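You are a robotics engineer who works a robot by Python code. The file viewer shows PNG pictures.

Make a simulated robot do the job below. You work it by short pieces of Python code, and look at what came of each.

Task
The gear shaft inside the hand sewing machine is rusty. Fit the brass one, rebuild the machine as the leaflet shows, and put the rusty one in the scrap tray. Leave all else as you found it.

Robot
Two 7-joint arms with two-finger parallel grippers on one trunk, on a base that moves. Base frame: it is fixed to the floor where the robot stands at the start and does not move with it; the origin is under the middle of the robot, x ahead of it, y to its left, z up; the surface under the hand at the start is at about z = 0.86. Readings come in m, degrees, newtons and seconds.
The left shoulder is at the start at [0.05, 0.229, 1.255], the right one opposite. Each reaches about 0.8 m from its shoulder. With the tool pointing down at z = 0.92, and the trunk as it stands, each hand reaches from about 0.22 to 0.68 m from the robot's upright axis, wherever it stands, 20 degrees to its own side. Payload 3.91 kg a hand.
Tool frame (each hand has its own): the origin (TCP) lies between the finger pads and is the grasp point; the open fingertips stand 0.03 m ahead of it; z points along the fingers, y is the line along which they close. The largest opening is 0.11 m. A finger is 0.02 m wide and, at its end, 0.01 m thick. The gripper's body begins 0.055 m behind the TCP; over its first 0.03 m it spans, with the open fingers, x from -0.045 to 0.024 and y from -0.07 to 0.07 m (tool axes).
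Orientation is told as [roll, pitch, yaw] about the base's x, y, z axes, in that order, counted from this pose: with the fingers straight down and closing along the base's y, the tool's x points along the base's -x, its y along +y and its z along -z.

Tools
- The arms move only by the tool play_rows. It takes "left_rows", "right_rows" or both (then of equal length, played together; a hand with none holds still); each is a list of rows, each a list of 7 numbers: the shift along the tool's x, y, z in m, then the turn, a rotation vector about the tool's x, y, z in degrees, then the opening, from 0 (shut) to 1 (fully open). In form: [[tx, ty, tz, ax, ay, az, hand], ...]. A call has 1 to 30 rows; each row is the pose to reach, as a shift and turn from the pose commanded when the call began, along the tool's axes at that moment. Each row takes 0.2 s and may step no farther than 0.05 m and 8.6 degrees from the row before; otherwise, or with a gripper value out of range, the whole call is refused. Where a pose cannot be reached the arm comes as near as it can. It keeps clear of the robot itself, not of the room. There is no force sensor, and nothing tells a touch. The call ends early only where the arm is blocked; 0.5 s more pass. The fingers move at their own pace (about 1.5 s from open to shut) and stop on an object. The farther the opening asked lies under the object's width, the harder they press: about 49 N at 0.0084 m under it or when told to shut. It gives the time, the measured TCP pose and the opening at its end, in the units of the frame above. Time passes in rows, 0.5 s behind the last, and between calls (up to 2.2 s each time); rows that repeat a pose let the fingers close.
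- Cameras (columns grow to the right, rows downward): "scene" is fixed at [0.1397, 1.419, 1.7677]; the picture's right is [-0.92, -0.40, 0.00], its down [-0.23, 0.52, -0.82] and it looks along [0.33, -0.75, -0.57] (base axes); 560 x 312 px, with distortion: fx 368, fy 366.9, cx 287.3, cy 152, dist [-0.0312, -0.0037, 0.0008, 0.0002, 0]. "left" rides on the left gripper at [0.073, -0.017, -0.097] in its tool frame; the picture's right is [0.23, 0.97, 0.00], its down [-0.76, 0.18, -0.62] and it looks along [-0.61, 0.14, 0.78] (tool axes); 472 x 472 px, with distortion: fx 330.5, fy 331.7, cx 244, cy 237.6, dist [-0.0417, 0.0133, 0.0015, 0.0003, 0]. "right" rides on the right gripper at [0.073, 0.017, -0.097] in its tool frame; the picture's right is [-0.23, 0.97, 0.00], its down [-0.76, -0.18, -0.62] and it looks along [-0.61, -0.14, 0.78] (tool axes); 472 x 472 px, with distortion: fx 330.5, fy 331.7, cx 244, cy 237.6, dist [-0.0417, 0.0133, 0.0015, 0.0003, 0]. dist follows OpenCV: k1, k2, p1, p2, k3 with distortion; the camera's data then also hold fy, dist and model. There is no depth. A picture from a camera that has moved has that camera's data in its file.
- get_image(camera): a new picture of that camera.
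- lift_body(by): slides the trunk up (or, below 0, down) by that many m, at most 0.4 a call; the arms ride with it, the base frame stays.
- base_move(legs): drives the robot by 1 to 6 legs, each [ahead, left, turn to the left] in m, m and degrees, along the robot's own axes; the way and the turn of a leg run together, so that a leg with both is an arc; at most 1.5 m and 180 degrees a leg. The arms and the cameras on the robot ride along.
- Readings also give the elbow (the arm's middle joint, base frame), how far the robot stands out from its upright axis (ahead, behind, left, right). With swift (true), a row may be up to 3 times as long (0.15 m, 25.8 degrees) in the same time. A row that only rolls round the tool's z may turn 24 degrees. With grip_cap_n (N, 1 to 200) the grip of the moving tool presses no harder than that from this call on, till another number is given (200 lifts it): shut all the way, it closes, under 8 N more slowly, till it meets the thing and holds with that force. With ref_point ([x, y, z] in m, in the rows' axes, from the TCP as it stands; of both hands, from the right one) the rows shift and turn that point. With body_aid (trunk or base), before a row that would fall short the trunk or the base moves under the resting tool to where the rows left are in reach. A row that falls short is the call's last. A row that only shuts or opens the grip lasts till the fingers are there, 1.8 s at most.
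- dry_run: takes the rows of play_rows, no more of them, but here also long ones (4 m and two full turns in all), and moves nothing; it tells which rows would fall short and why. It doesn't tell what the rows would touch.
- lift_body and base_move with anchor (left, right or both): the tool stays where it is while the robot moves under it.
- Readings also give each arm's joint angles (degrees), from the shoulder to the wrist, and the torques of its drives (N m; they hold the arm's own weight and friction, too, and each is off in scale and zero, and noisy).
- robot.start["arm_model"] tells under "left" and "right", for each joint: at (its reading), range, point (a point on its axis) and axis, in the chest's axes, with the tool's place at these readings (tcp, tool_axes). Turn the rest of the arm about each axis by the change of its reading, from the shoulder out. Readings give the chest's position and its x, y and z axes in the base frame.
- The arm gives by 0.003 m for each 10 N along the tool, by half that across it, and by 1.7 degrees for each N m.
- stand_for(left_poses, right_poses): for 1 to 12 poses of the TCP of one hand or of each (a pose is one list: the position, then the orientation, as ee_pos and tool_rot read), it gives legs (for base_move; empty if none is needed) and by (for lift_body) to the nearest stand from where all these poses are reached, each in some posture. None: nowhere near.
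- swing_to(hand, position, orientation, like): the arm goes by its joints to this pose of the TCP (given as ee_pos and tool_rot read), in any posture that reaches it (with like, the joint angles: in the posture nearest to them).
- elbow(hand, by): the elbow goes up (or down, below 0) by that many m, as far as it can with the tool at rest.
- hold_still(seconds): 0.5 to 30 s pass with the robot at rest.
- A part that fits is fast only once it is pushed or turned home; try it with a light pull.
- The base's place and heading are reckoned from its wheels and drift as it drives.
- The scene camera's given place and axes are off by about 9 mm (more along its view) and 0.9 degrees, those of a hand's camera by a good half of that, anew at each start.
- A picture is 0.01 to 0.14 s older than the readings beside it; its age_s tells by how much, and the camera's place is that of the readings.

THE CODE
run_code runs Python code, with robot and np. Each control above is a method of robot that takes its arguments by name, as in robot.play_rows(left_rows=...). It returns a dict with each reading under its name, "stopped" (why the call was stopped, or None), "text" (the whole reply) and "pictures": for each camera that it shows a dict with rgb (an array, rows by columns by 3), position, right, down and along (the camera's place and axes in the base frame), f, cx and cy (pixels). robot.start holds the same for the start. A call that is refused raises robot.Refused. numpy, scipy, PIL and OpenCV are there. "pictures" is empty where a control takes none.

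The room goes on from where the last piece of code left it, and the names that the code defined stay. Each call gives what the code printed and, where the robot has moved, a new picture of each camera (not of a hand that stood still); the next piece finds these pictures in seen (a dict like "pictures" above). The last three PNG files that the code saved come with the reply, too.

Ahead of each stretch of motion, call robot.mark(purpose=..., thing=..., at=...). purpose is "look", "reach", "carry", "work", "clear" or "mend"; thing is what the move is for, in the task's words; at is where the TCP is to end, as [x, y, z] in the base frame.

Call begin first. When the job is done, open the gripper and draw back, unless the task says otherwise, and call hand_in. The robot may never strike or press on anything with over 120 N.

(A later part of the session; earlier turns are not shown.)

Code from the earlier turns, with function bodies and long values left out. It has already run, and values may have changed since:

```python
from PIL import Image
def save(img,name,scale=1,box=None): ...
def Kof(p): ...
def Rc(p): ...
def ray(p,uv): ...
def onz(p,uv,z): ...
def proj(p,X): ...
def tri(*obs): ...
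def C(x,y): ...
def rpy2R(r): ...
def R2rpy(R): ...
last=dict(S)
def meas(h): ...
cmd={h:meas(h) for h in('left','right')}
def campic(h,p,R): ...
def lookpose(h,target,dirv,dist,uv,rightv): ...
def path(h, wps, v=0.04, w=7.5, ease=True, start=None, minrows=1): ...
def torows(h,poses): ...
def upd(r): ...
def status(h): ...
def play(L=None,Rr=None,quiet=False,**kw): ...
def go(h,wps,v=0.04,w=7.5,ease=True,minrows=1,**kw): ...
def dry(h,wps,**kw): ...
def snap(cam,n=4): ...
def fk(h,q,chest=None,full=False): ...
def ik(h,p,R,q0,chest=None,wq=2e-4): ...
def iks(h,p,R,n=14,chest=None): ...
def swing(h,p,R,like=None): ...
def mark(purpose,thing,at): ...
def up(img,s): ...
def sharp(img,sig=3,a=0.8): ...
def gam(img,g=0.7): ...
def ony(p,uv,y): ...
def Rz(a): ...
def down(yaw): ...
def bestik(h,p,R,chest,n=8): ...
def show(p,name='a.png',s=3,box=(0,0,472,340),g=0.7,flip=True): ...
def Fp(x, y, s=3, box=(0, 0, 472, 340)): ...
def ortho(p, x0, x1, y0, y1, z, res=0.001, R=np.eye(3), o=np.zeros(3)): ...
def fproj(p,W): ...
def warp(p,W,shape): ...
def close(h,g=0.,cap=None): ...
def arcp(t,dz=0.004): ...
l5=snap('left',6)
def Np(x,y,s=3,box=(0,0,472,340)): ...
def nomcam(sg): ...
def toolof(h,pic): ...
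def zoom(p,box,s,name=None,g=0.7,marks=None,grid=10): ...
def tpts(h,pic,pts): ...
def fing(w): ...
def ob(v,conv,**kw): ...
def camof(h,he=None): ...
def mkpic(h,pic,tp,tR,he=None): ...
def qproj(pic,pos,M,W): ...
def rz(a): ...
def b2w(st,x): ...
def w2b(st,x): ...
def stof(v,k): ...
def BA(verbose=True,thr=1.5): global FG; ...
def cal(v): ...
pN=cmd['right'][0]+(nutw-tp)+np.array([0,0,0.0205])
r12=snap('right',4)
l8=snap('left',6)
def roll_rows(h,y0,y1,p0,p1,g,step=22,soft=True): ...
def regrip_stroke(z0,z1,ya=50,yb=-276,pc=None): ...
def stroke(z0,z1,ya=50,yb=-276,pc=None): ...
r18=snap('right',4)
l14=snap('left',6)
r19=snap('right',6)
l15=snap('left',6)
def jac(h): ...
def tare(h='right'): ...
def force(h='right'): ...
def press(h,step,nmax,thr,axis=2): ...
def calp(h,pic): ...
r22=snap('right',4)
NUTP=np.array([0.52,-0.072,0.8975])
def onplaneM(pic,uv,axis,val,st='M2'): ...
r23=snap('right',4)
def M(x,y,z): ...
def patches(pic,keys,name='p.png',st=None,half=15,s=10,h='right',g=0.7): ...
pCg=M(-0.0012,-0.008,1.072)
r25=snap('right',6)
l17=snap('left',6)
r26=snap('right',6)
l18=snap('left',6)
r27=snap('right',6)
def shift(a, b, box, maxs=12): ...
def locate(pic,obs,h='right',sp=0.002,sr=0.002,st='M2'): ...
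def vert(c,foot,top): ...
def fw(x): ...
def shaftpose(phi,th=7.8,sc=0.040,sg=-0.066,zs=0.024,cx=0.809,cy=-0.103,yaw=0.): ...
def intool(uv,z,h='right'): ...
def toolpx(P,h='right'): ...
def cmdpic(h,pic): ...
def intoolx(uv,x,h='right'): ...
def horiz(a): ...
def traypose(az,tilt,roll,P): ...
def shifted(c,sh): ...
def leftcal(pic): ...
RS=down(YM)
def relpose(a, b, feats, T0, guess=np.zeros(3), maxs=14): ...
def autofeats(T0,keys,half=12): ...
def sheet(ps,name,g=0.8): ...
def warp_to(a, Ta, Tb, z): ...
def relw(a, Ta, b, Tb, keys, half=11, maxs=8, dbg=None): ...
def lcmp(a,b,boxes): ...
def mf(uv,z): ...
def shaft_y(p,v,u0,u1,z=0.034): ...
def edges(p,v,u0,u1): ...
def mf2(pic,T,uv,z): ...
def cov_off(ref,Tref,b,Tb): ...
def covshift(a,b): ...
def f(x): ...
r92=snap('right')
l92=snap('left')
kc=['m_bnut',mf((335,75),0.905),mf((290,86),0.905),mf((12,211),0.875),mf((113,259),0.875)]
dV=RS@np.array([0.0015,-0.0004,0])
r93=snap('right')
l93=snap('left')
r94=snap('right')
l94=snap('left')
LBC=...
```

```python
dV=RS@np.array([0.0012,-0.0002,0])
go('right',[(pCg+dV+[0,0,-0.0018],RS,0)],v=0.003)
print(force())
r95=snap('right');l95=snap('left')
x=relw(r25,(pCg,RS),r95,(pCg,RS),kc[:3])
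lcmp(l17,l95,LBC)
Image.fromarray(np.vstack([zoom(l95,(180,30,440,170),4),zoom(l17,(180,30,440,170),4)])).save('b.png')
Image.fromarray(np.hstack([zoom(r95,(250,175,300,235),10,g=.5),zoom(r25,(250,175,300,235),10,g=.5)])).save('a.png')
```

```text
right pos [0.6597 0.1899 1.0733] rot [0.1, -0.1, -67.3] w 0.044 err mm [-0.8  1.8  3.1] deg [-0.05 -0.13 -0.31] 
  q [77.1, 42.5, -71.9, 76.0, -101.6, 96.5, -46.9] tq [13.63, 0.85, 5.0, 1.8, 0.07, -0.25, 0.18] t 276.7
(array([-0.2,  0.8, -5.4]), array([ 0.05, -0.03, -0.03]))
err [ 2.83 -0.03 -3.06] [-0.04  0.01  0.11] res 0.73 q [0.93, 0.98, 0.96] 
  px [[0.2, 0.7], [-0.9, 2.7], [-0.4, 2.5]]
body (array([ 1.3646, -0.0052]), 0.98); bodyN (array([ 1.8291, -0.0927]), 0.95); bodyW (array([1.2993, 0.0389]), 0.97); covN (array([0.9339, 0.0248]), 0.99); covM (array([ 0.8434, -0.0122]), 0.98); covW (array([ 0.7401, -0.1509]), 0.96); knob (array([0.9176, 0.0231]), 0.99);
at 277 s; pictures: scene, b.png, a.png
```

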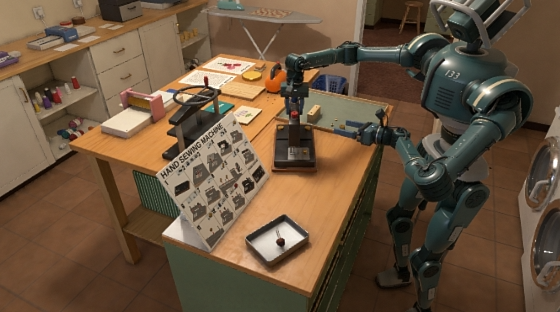

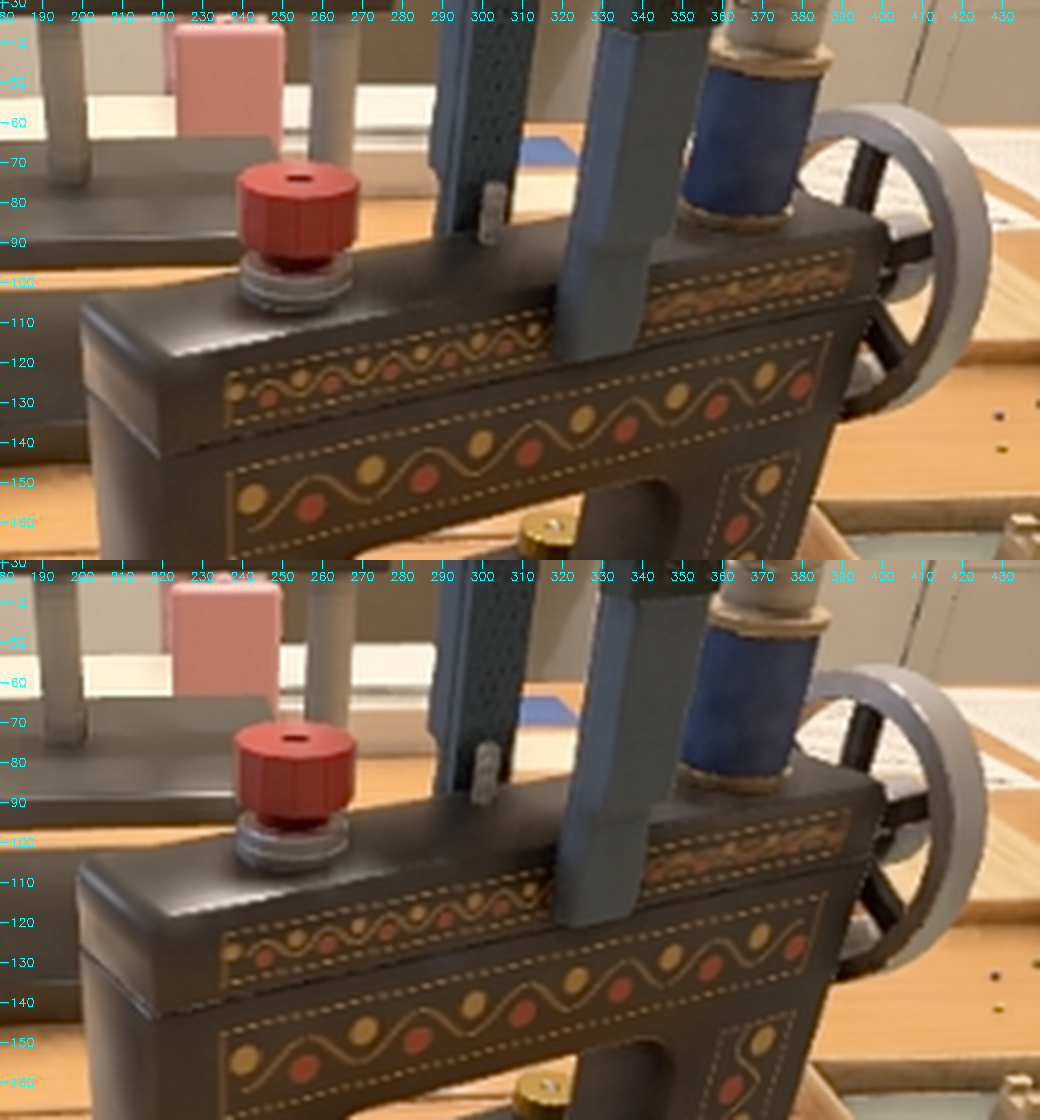

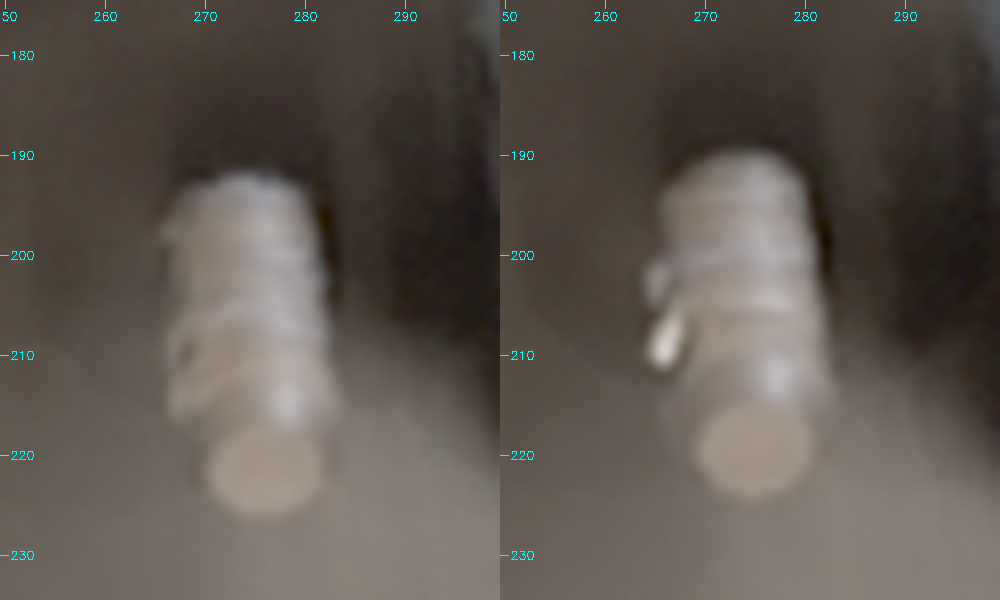

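```python
mark('clear','top cover',pCg+[0,0,0.065])
pz=pCg+RS@np.array([0.0014,-0.0001,0])+[0,0,0.0015]
play(Rr=[(pz,RS,0)],quiet=True)
close('right',0.56)
mark('reach','thumb nut',NUTP)
RN=down(0)
go('right',[(pz+[0,0,0.025],RS,0.56,0.025),(pz+[0,0,0.063],RS,0.56),(M(-0.085,0.0,1.135),down(-58),0.5),((0.54,0.0,1.06),down(-28),0.42),(NUTP+[0,0,0.06],RN,0.36),(NUTP+[0,0,0.02],RN,0.36,0.025)])
r96=snap('right');l96=snap('left')
lcmp(l5,l96,LBC)
Image.fromarray(np.vstack([zoom(l96,(180,20,440,170),4),zoom(l5,(180,20,440,170),4)])).save('b.png')
w1=warp_to(r23,(NUTP,RN),cmd['right'],NUTP[2]-0.0215)
Image.fromarray(np.vstack([np.hstack([zoom(r96,(190,130,310,240),5),zoom(w1,(190,130,310,240),5)]),np.hstack([zoom(r22,(190,150,310,260),5),zoom(r23,(190,150,310,260),5)])])).save('a.png')
sheet([r19,r18,r12],'c.png')
```

```text
right pos [0.66   0.19   1.0735] rot [-0.1, 0.2, -67.2] w 0.0619 err mm [-0.5  1.6 -0. ] deg [ 0.15  0.17 -0.21] 
  q [77.2, 42.5, -71.9, 75.9, -101.4, 96.7, -47.0] tq [14.94, 0.31, 5.45, 1.44, 0.04, -0.01, 0.08] t 277.7
right pos [ 0.5193 -0.0702  0.918 ] rot [0.2, 0.1, -0.3] w 0.0401 err mm [-0.7  1.8  0.5] deg [ 0.2  0.1 -0.3] 
  q [47.3, 90.3, -83.1, 117.3, -107.8, 58.5, -113.2] tq [5.39, 6.24, 4.37, 1.84, -0.06, -0.09, 0.18] t 281.4
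body (array([ 1.1716, -0.2618]), 0.96); bodyN (array([ 1.8057, -0.466 ]), 0.94); bodyW (array([ 1.7116, -0.8818]), 0.89); covN (array([ 0.7076, -0.4624]), 0.95); covM (array([ 2.0569, -0.7389]), 0.95); covW (array([ 1.0214, -0.5703]), 0.88); knob (array([ 1.0197, -0.5177]), 0.93);
at 281 s; pictures: scene, right, b.png, a.png, c.png
```

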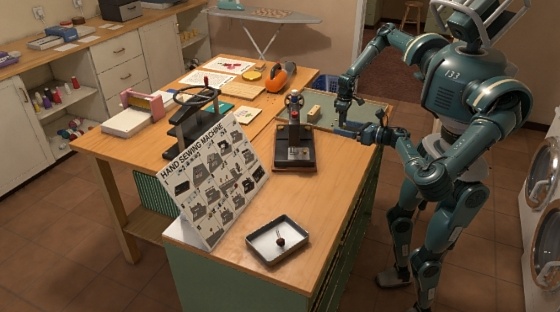

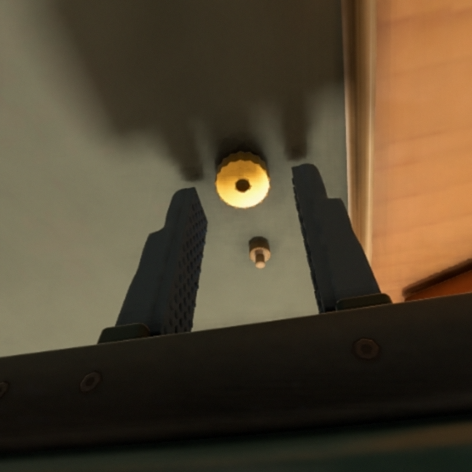

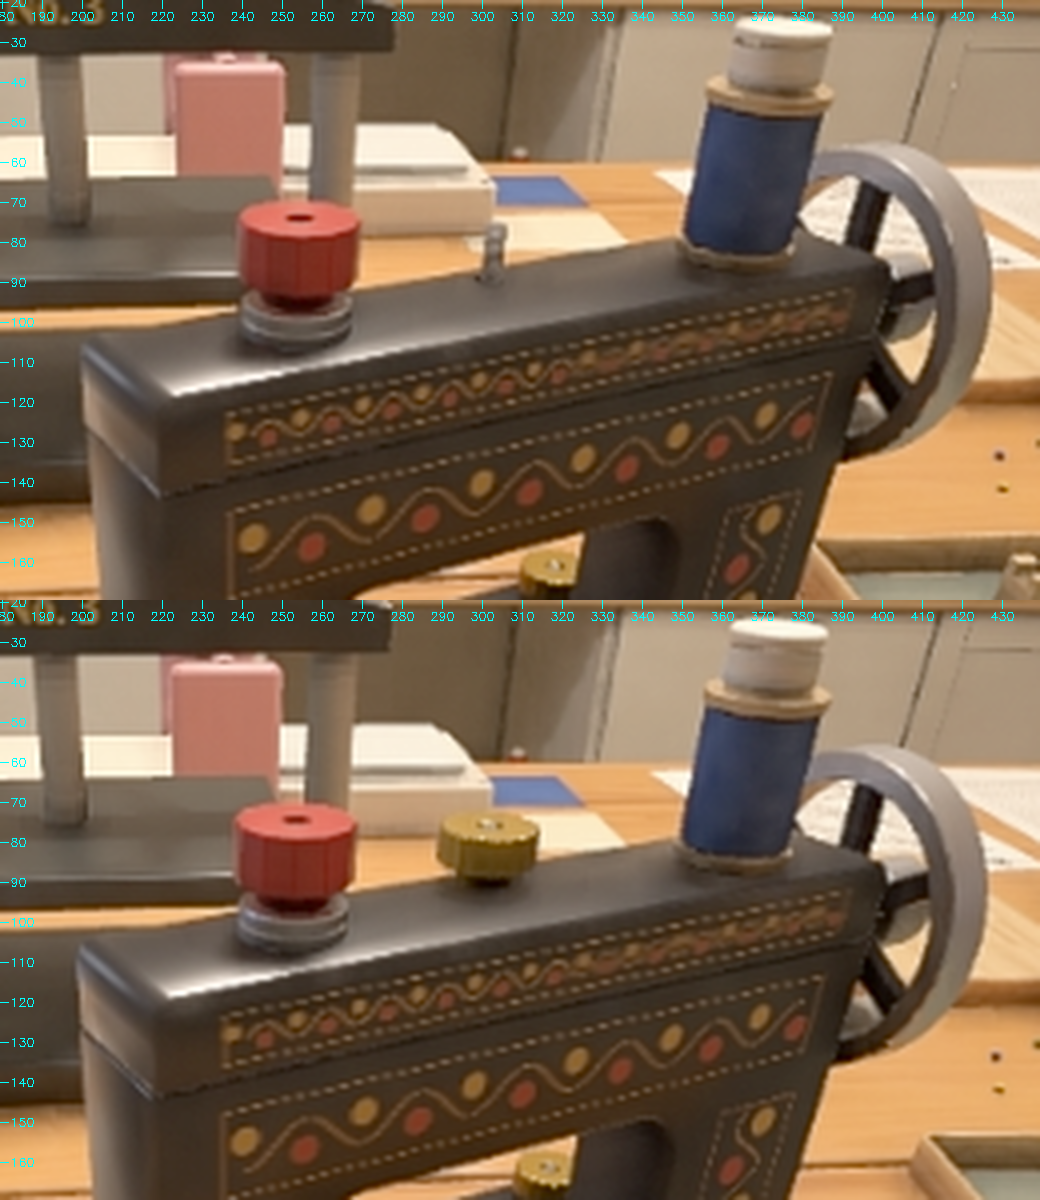

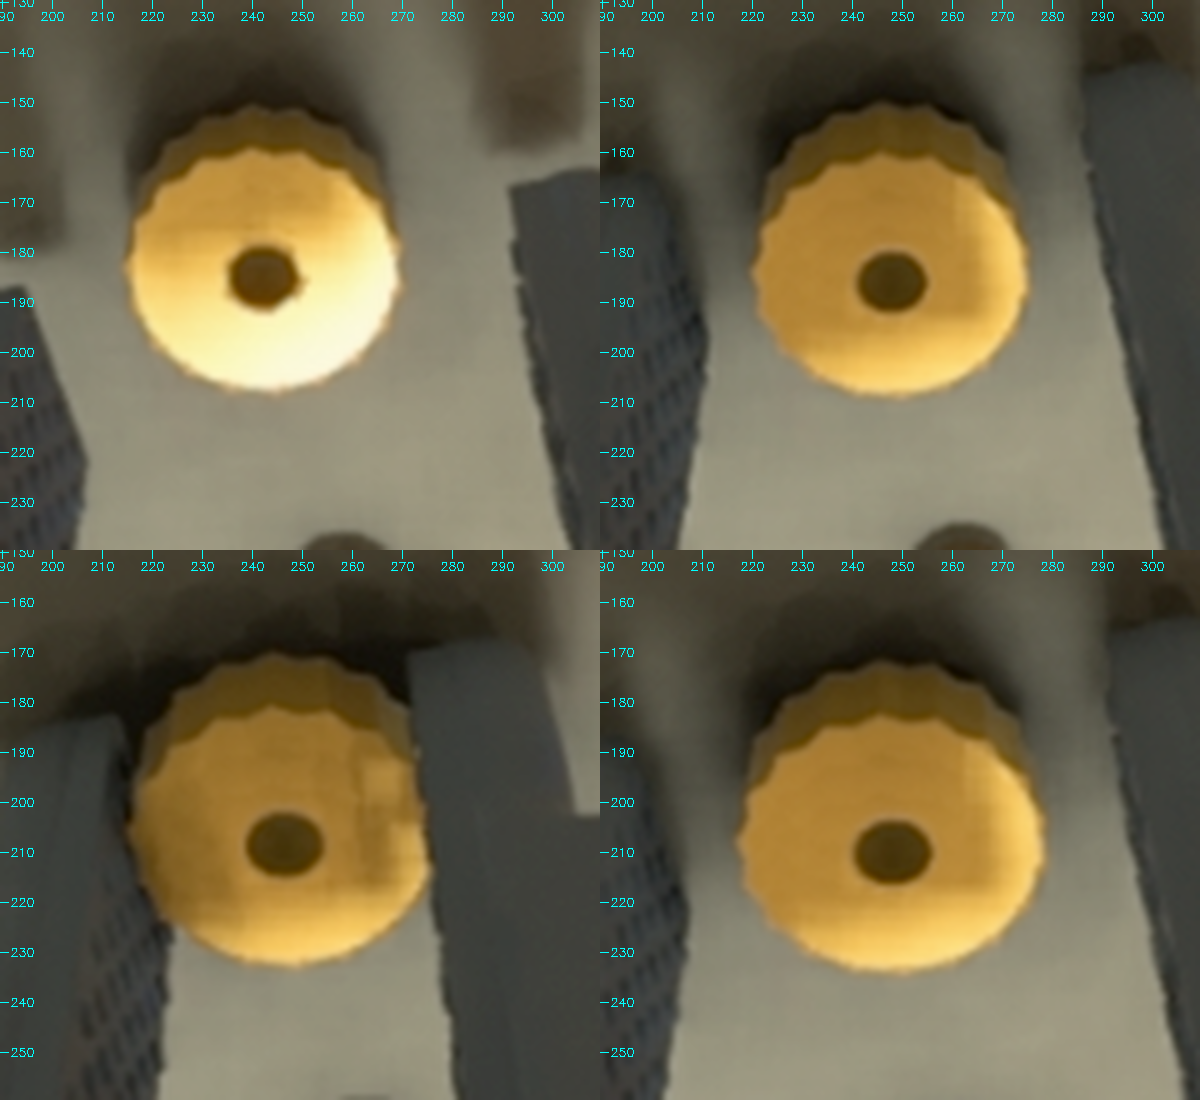

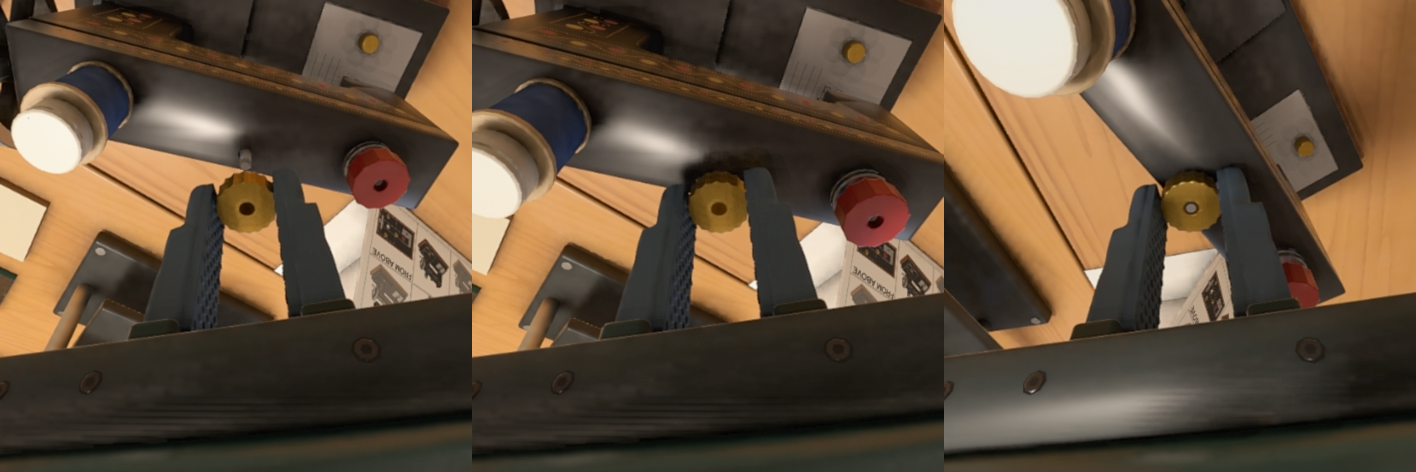

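```python
NG=NUTP+RN@np.array([0.0001,-0.0015,0])+[0,0,0.0002]
go('right',[(NG,RN,0.33)],v=0.012)
r97=snap('right',3); print(shift(r22,r97,(232,196,260,220)),shift(r22,r97,(225,165,268,235)))
Image.fromarray(np.hstack([zoom(r97,(190,150,310,260),5),zoom(r22,(190,150,310,260),5)])).save('a.png')
```

```text
right pos [ 0.5194 -0.0735  0.8976] rot [0.2, 0.1, 0.2] w 0.0377 err mm [-0.5  0.  -0.1] deg [0.2 0.1 0.2] 
  q [45.5, 88.7, -84.4, 115.0, -109.6, 55.6, -113.4] tq [5.45, 6.74, 4.19, 1.23, -0.05, 0.02, 0.19] t 282.4
(array([ 4.0122, -0.4305]), 0.97) (array([ 3.8641, -0.3622]), 0.9)
at 282 s; pictures: scene, right, a.png
```

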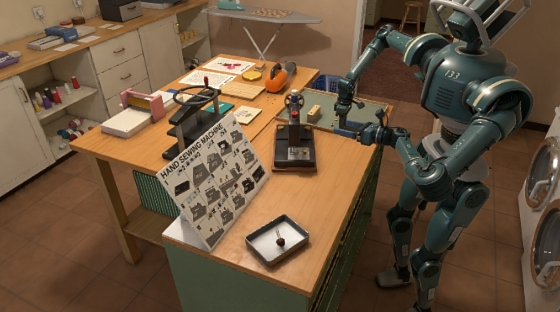

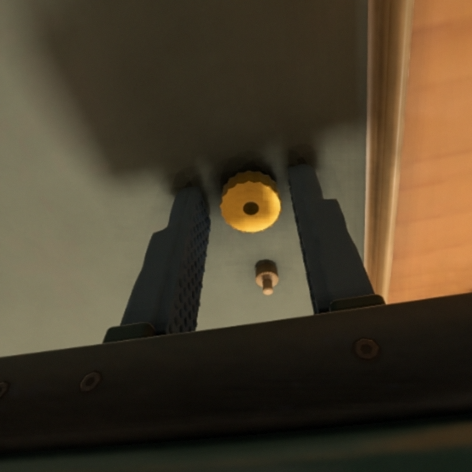

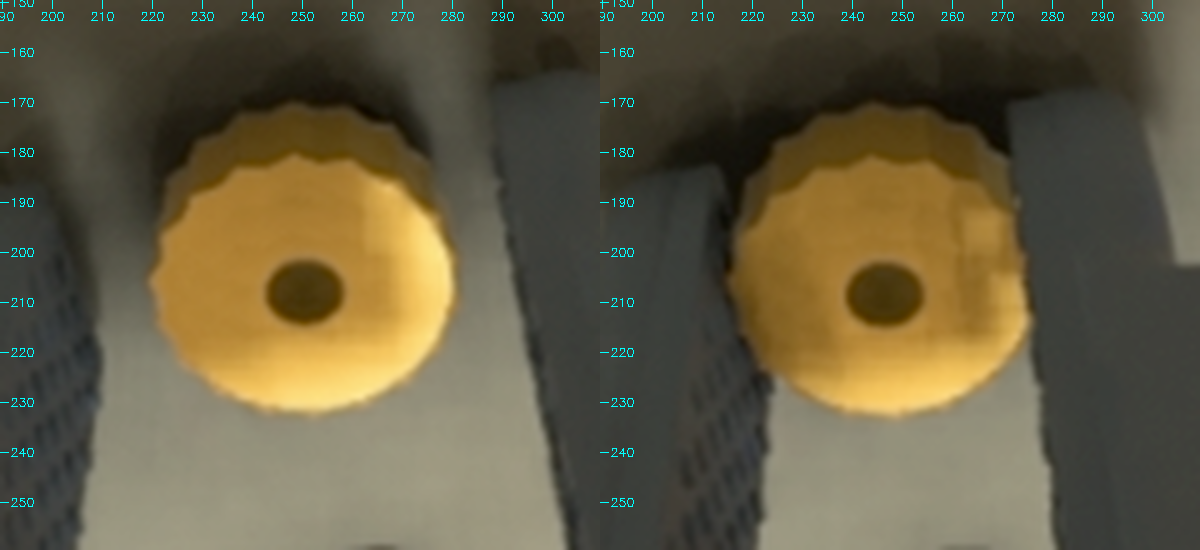

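```python
play(Rr=[(NG+RN@np.array([0,0.0006,0]),RN,0.28)],quiet=True)
close('right',0)
r98=snap('right',3); s_=shift(r22,r98,(232,196,260,220));print(s_)
w=last['right_gripper_width']
R50=down(50)
if 0.021<w<0.026 and np.abs(s_[0]).max()<3:
    mark('carry','thumb nut',pN+[0,0,0.005])
    go('right',[(cmd['right'][0]+[0,0,0.04],RN,0,0.025),((0.53,0.02,1.06),down(22),0),(M(-0.08,0.0,1.135),down(45),0),(pN+[0,0,0.04],R50,0,0.03),(pN+[0,0,0.022],R50,0,0.012)])
    tare()
    r99=snap('right');l99=snap('left');print(shift(r19,r99,(232,196,260,220)))
    sheet([r99,r19,r18],'a.png')
    Image.fromarray(np.vstack([zoom(l99,(260,20,350,110),6),zoom(l14,(260,20,350,110),6)])).save('b.png')
```

```text
right pos [ 0.5191 -0.0737  0.8983] rot [0.2, 0.2, 0.2] w 0.0237 err mm [-0.8 -0.8  0.6] deg [0.2 0.2 0.2] 
  q [45.5, 88.6, -84.3, 114.9, -109.4, 55.8, -113.5] tq [5.9, 6.99, 4.27, 1.57, 0.04, -0.03, 0.14] t 283.6
(array([ 0.0784, -1.2733]), 0.99)
right pos [0.6682 0.2002 1.1154] rot [-0.2, -0.1, 50.2] w 0.0237 err mm [-0.7  0.7 -0.3] deg [-0.05 -0.22  0.2 ] 
  q [82.4, 39.7, -71.8, 71.7, -100.0, 100.6, -165.4] tq [15.77, 0.78, 5.4, 1.67, -0.05, -0.01, 0.16] t 287.1
(array([ 0.1164, -1.1273]), 0.99)
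at 287 s; pictures: scene, right, a.png, b.png
```

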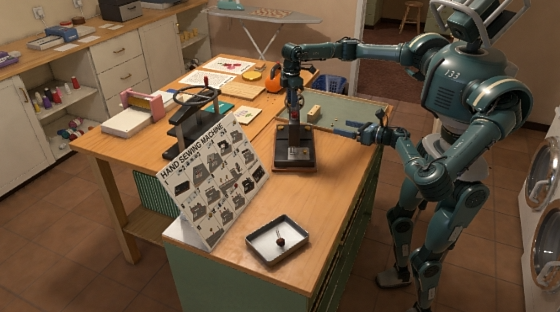

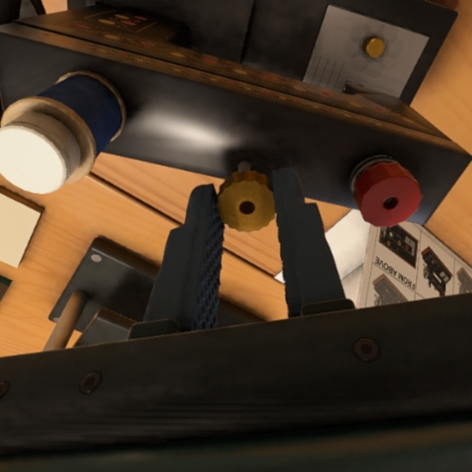

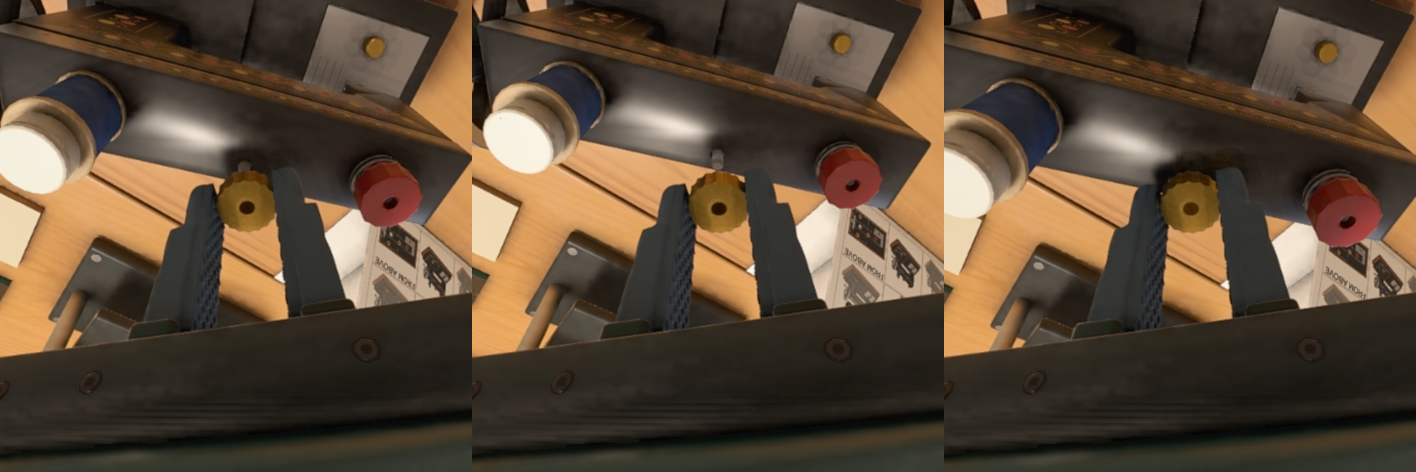

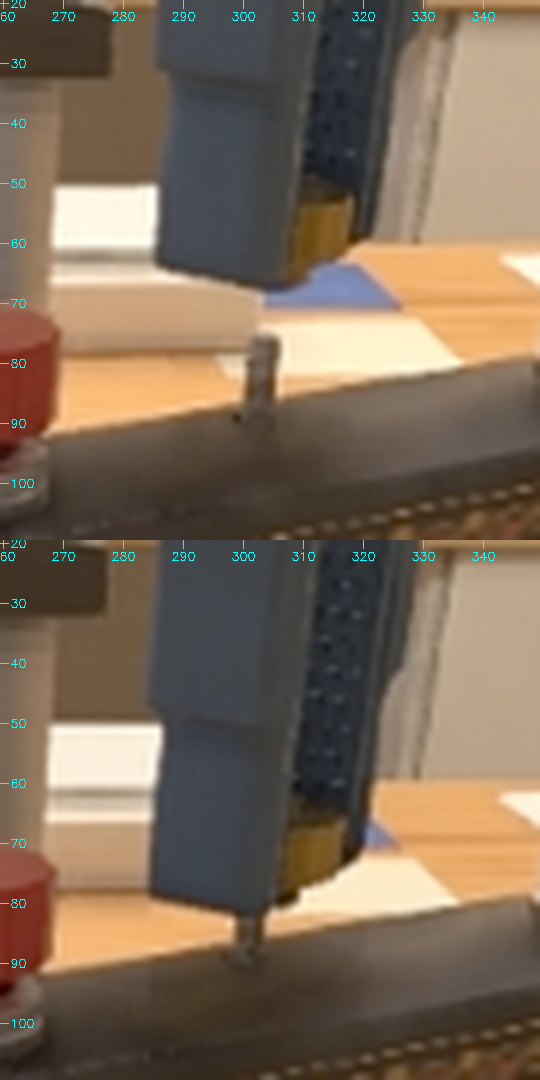

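```python
B=cmdpic('right',r99)
kn=[mf((374,46),0.912),mf((389,204),1.086),mf((244,164),1.060),mf((303,80),0.90),mf((456,10),0.90),mf((95,258),0.88)]
for ref,h in((r18,0.0086),(r19,0.035)): x=relw(ref,(pN+[0,0,h],R50),r99,cmd['right'],[kn[i] for i in((0,1,3,5) if h<.01 else (0,1,2,3,5))],dbg='c.png')
w1=warp_to(r19,(pN+[0,0,0.035],R50),cmd['right'],1.0595)
Image.fromarray(np.hstack([zoom(r99,(225,140,265,190),10,g=.5),zoom(w1,(225,140,265,190),10,g=.5),zoom(r19,(225,135,265,185),10,g=.5)])).save('a.png')
print('hole in hand',np.round(intool((246.6,207),0.0215)*1e3,2),np.round(intool((246.5,208.2),0.0207)*1e3,2),'stud r19',np.round(intool((245,165),0.0207+0.035)*1e3,2))
lcmp(l14,l99,dict(stud=(296,82,308,92),knob=(238,68,270,104),body=(235,145,330,170)));print(shift(l14,l99,(282,55,323,82),20),shift(l15,l99,(282,20,330,54),20))
Image.fromarray(np.hstack([zoom(l99,(275,30,335,100),8),zoom(l15,(275,30,335,100),8),zoom(l14,(275,30,335,100),8)])).save('b.png')
```

```text
err [-0.78  0.91  0.4 ] [-0.2  -0.38  0.01] res 1.23 q [0.93, 0.98, 0.95, 0.99] 
  px [[-3.3, -2.3], [-2.1, -1.2], [-2.1, -3.3], [-1.9, -1.0]]
err [-0.25  0.95  1.86] [ 0.06  0.05 -0.07] res 2.3 q [0.94, 0.95, 0.66, 0.94, 0.98] 
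  px [[-0.3, 0.7], [0.3, 2.7], [-2.1, 0.5], [-0.9, 3.0], [-0.9, 0.2]]
hole in hand [ 0.36  0.09 21.5 ] [ 0.31  0.04 20.7 ] stud r19 [ 2.61 -0.18 55.7 ]
stud (array([ 1.7136, -0.0446]), 0.92); knob (array([0.8508, 0.1899]), 0.97); body (array([ 1.6478, -0.0081]), 0.98); 
(array([  2.1126, -14.5574]), 0.65) (array([ 0.3556, 13.9397]), 0.58)
at 287 s; pictures: c.png, a.png, b.png
```

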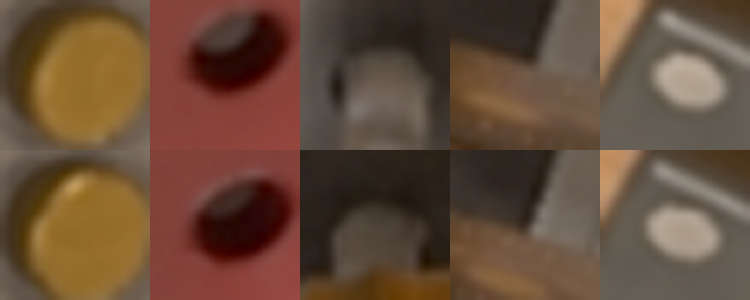

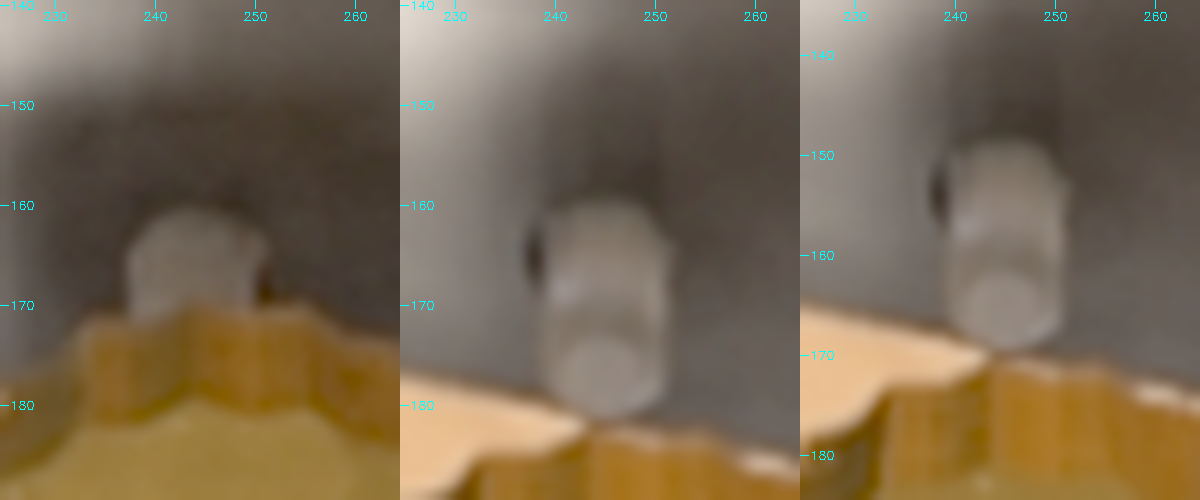

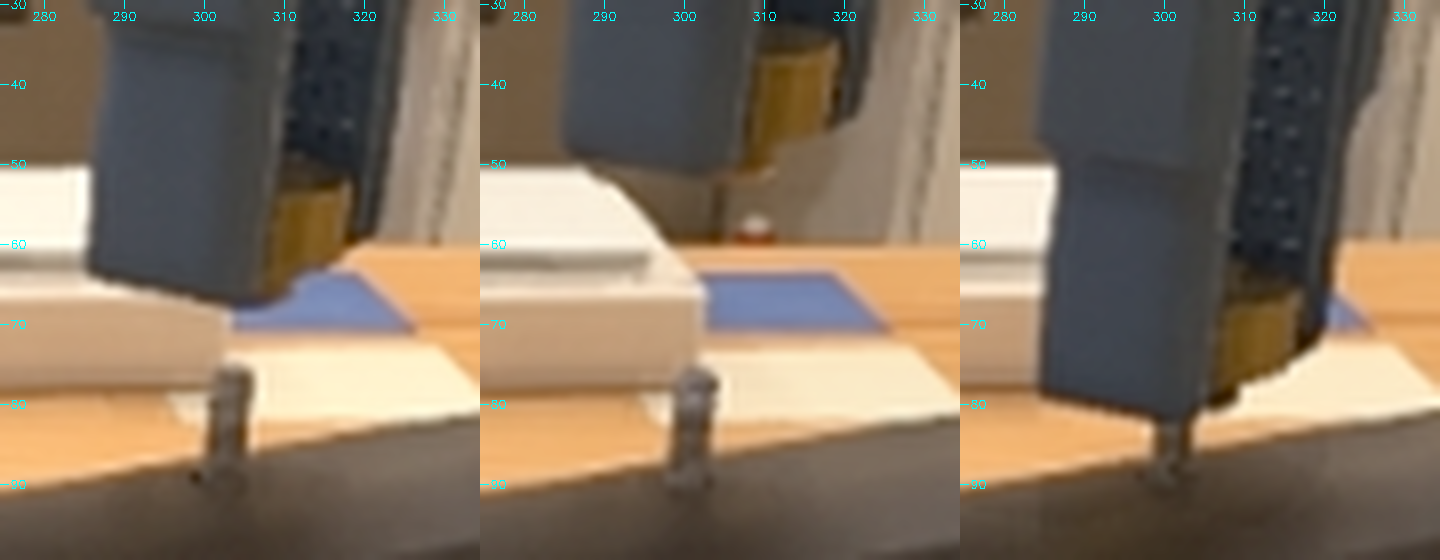

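```python
dN=R50@np.array([0.0007,-0.0006,0])
go('right',[(pN+dN+[0,0,0.015],R50,0)],v=0.004)
r100=snap('right');l100=snap('left');print(force())
x=relw(r18,(pN+[0,0,0.0086],R50),r100,(pN+[0,0,0.015],R50),[kn[i] for i in(0,1,3,5)])
x=relw(r99,(pN+[0,0,0.022],R50),r100,(pN+[0,0,0.015],R50),[kn[i] for i in(0,1,3,5)])
print(shift(l14,l100,(283,55,323,76),12),shift(l14,l100,(306,63,322,80),12))
Image.fromarray(np.hstack([zoom(l100,(275,40,335,100),10),zoom(l14,(275,40,335,100),10)])).save('b.png')
```

```text
right pos [0.6682 0.2    1.1082] rot [-0.1, -0.1, 49.9] w 0.0237 err mm [-0.7  1.4 -0.5] deg [ 0.01 -0.14 -0.1 ] 
  q [81.6, 40.1, -72.0, 72.2, -100.2, 99.8, -165.3] tq [15.9, 0.17, 5.3, 0.9, 0.02, 0.01, 0.08] t 288.4
(array([ 1. ,  0.5, -0.1]), array([-0.07,  0.21,  0.07]))
err [ 0.96 -0.09  0.57] [-0.26 -0.34 -0.01] res 0.31 q [0.98, 0.99, 0.93, 0.99] 
  px [[-1.3, 0.0], [0.2, 1.9], [-1.1, -0.0], [-0.9, 0.0]]
err [ 1.54 -0.92  0.39] [ 0.03  0.08 -0.05] res 1.28 q [0.93, 0.99, 0.92, 0.99] 
  px [[2.1, 2.4], [2.3, 3.2], [1.2, 3.4], [1.0, 1.0]]
(array([ 2.1656, -4.6027]), 0.82) (array([ 2.0057, -4.5007]), 0.85)
at 288 s; pictures: scene, right, b.png
```

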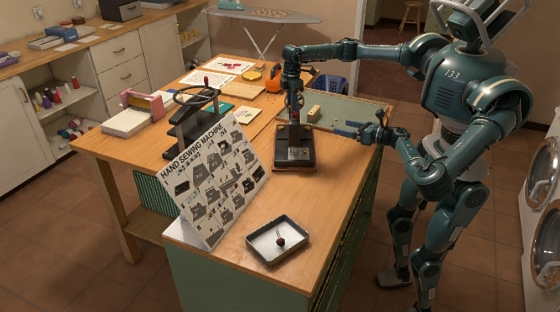

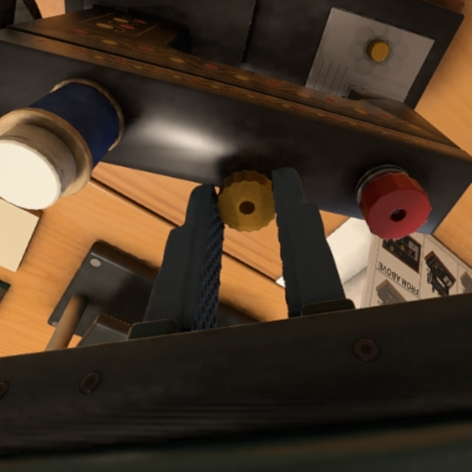

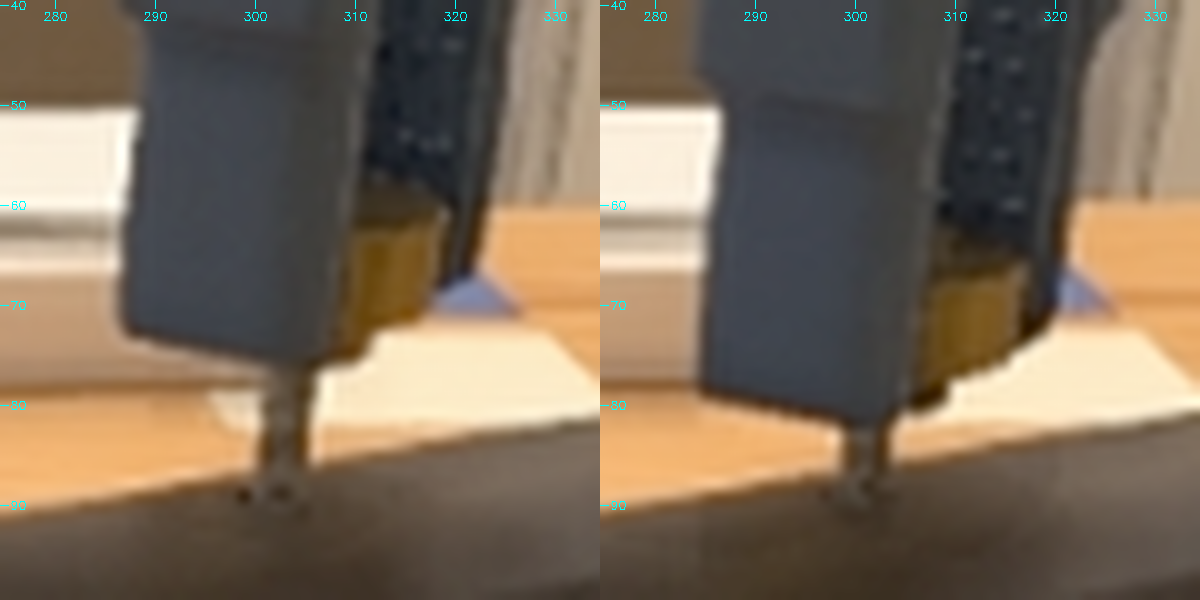

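```python
dN=R50@np.array([0.0005,-0.0006,0])
go('right',[(pN+dN+[0,0,0.0045],R50,0)],v=0.004)
r101=snap('right');l101=snap('left');print(force())
x=relw(r18,(pN+[0,0,0.0086],R50),r101,(pN+[0,0,0.0045],R50),[kn[i] for i in(0,1,3,5)])
print(shift(l14,l101,(283,55,323,76),12),shift(l14,l101,(306,63,322,80),12),shift(r19,r101,(225,165,268,235)))
Image.fromarray(np.hstack([zoom(l101,(275,40,335,100),10),zoom(l14,(275,40,335,100),10)])).save('b.png')
Image.fromarray(np.hstack([zoom(r101,(210,165,285,240),6),zoom(r18,(210,165,285,240),6),zoom(r12,(210,165,285,240),6)])).save('a.png')
```

```text
right pos [0.6684 0.1992 1.0985] rot [-0.1, -0.1, 49.9] w 0.0237 err mm [-0.7  0.5  0.3] deg [ 0.01 -0.14 -0.1 ] 
  q [80.6, 40.1, -72.3, 72.2, -100.6, 98.6, -165.3] tq [15.49, -0.37, 5.24, 2.49, 0.46, 0.13, 0.19] t 289.7
(array([-3. ,  0.7,  0. ]), array([-0.04, -0.04, -0.03]))
err [ 0.25 -0.34  0.62] [-0.25 -0.27  0.02] res 0.42 q [0.98, 0.98, 0.97, 0.97] 
  px [[-0.8, -0.9], [1.2, 0.6], [-1.0, -0.3], [-0.8, -0.2]]
(array([0.8157, 3.793 ]), 0.84) (array([-0.0072,  4.8238]), 0.82) (array([ 0.0491, -0.9515]), 0.58)
at 290 s; pictures: scene, right, b.png, a.png
```

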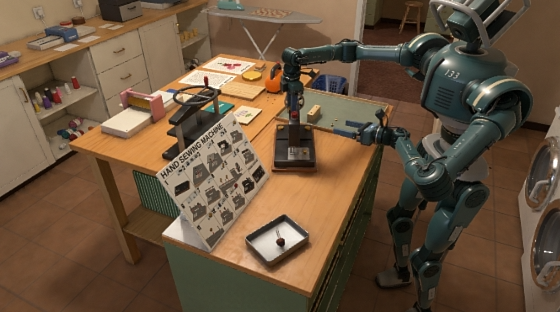

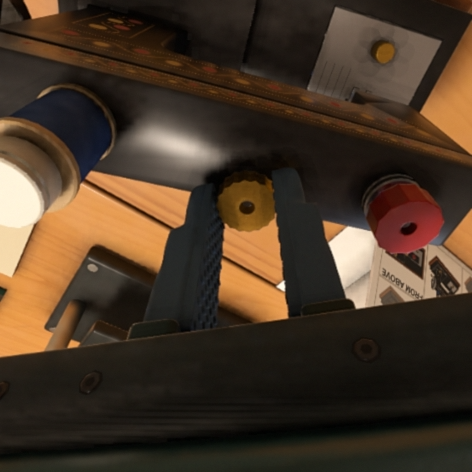

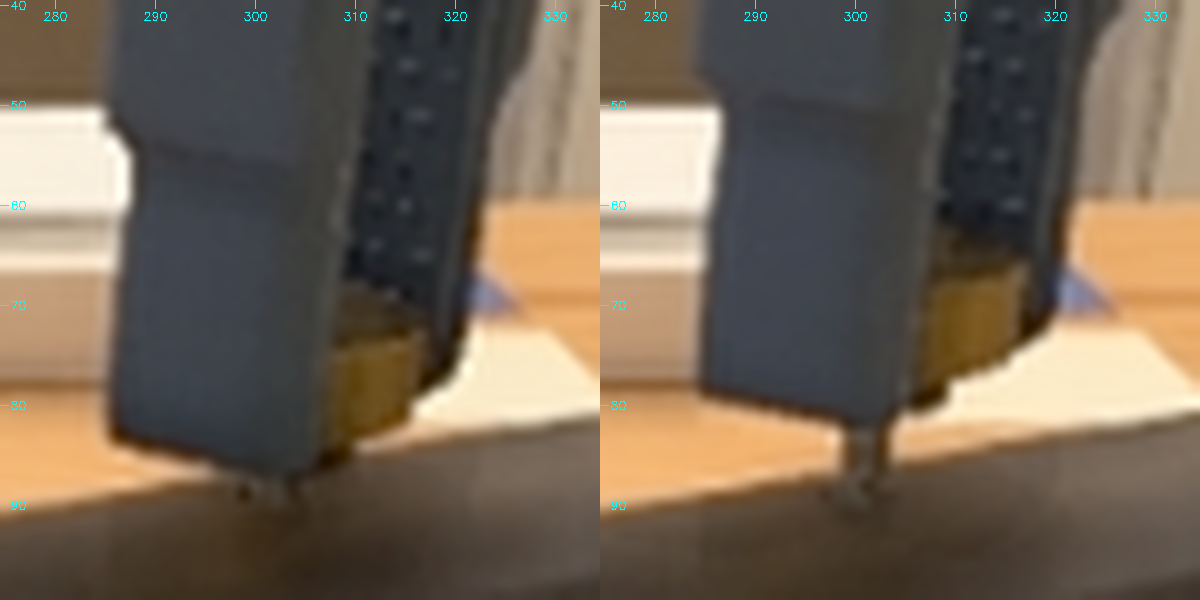

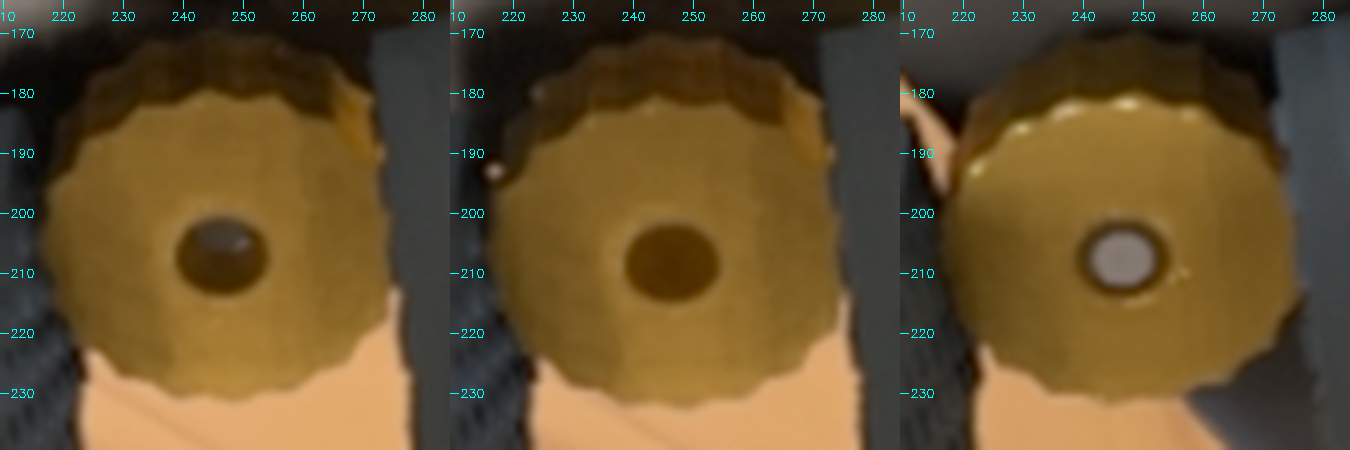

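```python
pc=pN+np.array([0.0003,-0.0003,0])
mark('work','thumb nut',pc+[0,0,0.003])
play(Rr=roll_rows('right',50,-276,pc+[0,0,0.0038],pc+[0,0,0.0029],0,step=23))
r102=snap('right');l102=snap('left');print(force())
Image.fromarray(np.hstack([zoom(r102,(210,165,285,240),6),zoom(r101,(210,165,285,240),6),zoom(r12,(210,165,285,240),6)])).save('a.png')
Image.fromarray(np.hstack([zoom(l102,(275,40,335,100),10),zoom(l8,(275,40,335,100),10)])).save('b.png')
```

```text
right pos [0.6693 0.2001 1.0968] rot [0.0, -0.2, 83.9] w 0.0237 err mm [0.1 0.9 0.2] deg [ 0.2  -0.02 -0.1 ] 
  q [70.8, 36.2, -54.4, 71.8, -112.9, 106.7, 158.0] tq [15.09, 0.64, 4.93, 2.22, -0.23, -0.5, 0.21] t 293.3
(array([ 0.7,  1.8, -2. ]), array([ 0.01, -0.22, -0.04]))
at 293 s; pictures: scene, right, a.png, b.png
```

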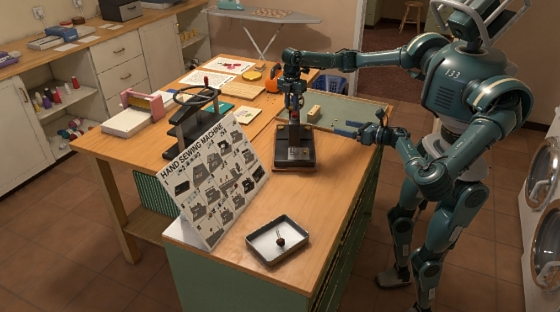

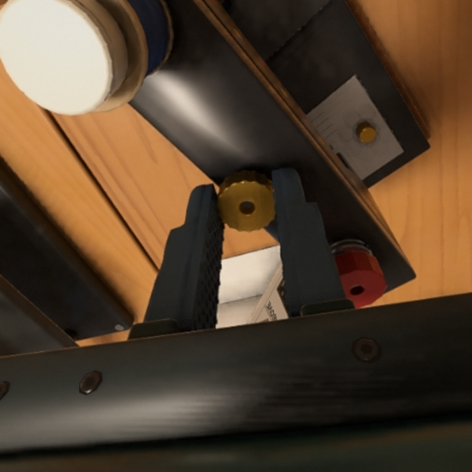

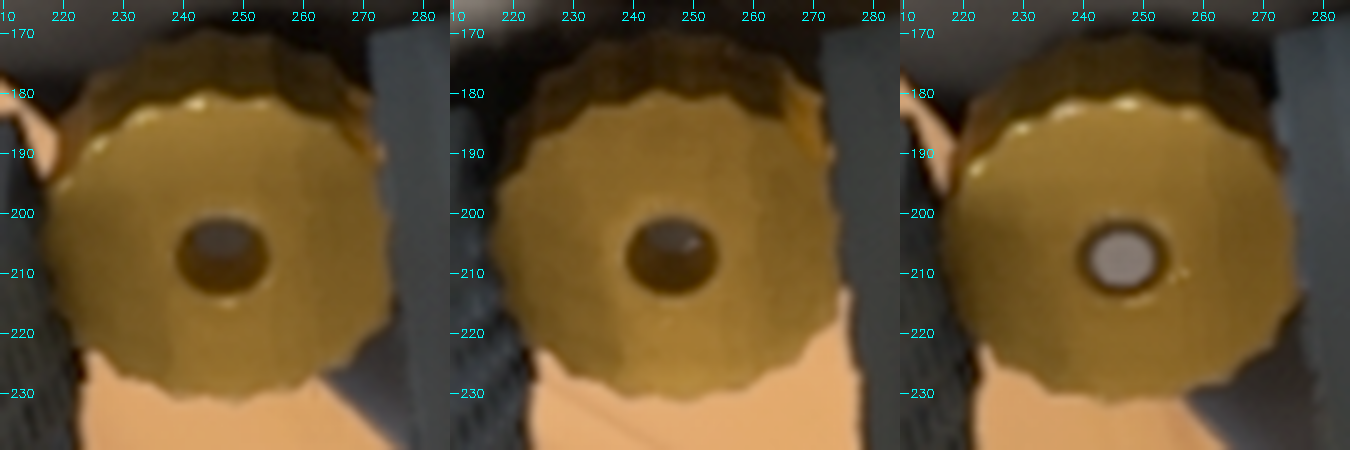

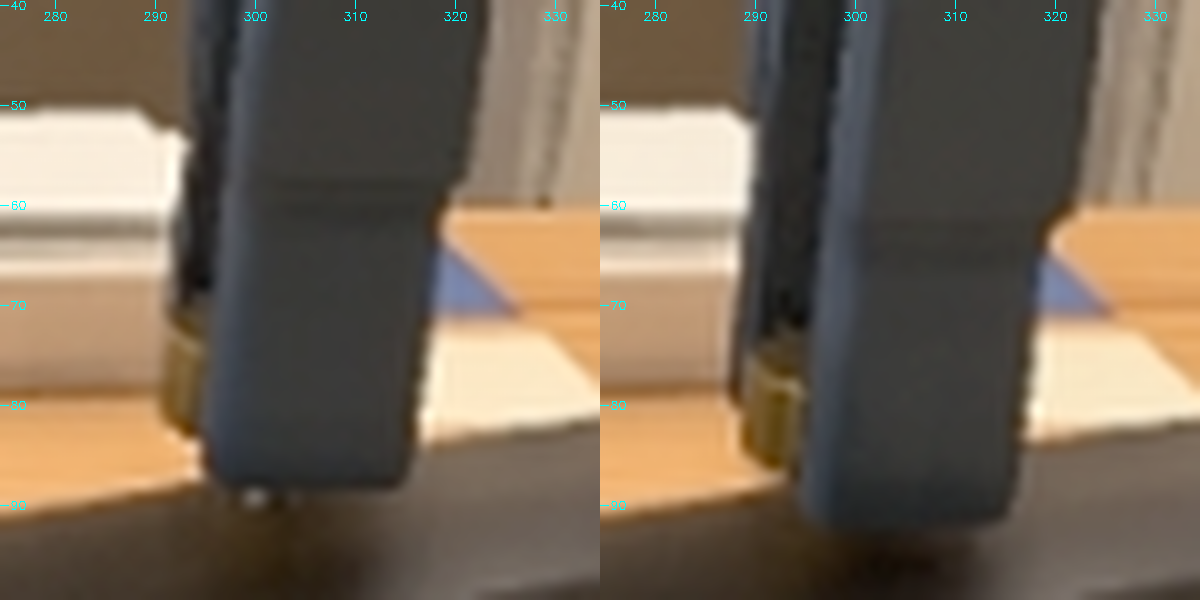

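```python
def rewind(z,y_from,y_to=50):
    a=pc+[0,0,z]; R=cmd['right'][1]
    play(Rr=[(a,R,0.33),(a,R,0.33)]+roll_rows('right',y_from,y_to,a,a,0.33,step=23),quiet=True)
    r=snap('right',3); play(Rr=[(a,down(y_to),0)],quiet=True); return r
def tighten(z0,z1,ya=50,yb=-276,**kw):
    play(Rr=roll_rows('right',ya,yb,pc+[0,0,z0],pc+[0,0,z1],0,step=23),**kw)
mark('work','thumb nut',pc+[0,0,0.001])
ra=rewind(0.0028,-276); tighten(0.0028,0.0019); rb=snap('right');lb=snap('left')
print(shift(l102,lb,(288,60,322,92),6))
Image.fromarray(np.hstack([zoom(ra,(210,165,285,240),6),zoom(rb,(210,165,285,240),6),zoom(r12,(210,165,285,240),6)])).save('a.png')
if last['right_joint torques'][6]<0.35:
    ra2=rewind(0.0019,-276); tighten(0.0019,0.001); rb2=snap('right');lb2=snap('left')
    print(shift(l102,lb2,(288,60,322,92),6))
    Image.fromarray(np.hstack([zoom(ra2,(210,165,285,240),6),zoom(rb2,(210,165,285,240),6),zoom(r12,(210,165,285,240),6)])).save('b.png')
    Image.fromarray(np.hstack([zoom(lb2,(275,40,335,100),10),zoom(l8,(275,40,335,100),10)])).save('c.png')
```

```text
right pos [0.6684 0.1999 1.0961] rot [0.0, -0.1, 83.8] w 0.0236 err mm [-0.8  0.7  0.5] deg [ 0.1  -0.01 -0.2 ] 
  q [72.6, 37.0, -57.4, 71.9, -110.7, 105.7, 158.9] tq [15.51, -1.02, 5.24, 2.74, 0.39, -0.36, 0.21] t 302.1
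(array([-0.0813,  0.0033]), 0.98)
right pos [0.6686 0.2001 1.0953] rot [0.0, 0.1, 83.8] w 0.0237 err mm [-0.6  0.9  0.6] deg [-0.1   0.01 -0.2 ] 
  q [72.0, 36.6, -56.8, 71.5, -111.4, 105.8, 158.3] tq [16.21, 0.48, 5.17, 2.07, -0.3, -0.48, 0.19] t 310.7
(array([-0.7772,  0.6119]), 0.93)
at 311 s; pictures: scene, a.png, b.png, c.png
```

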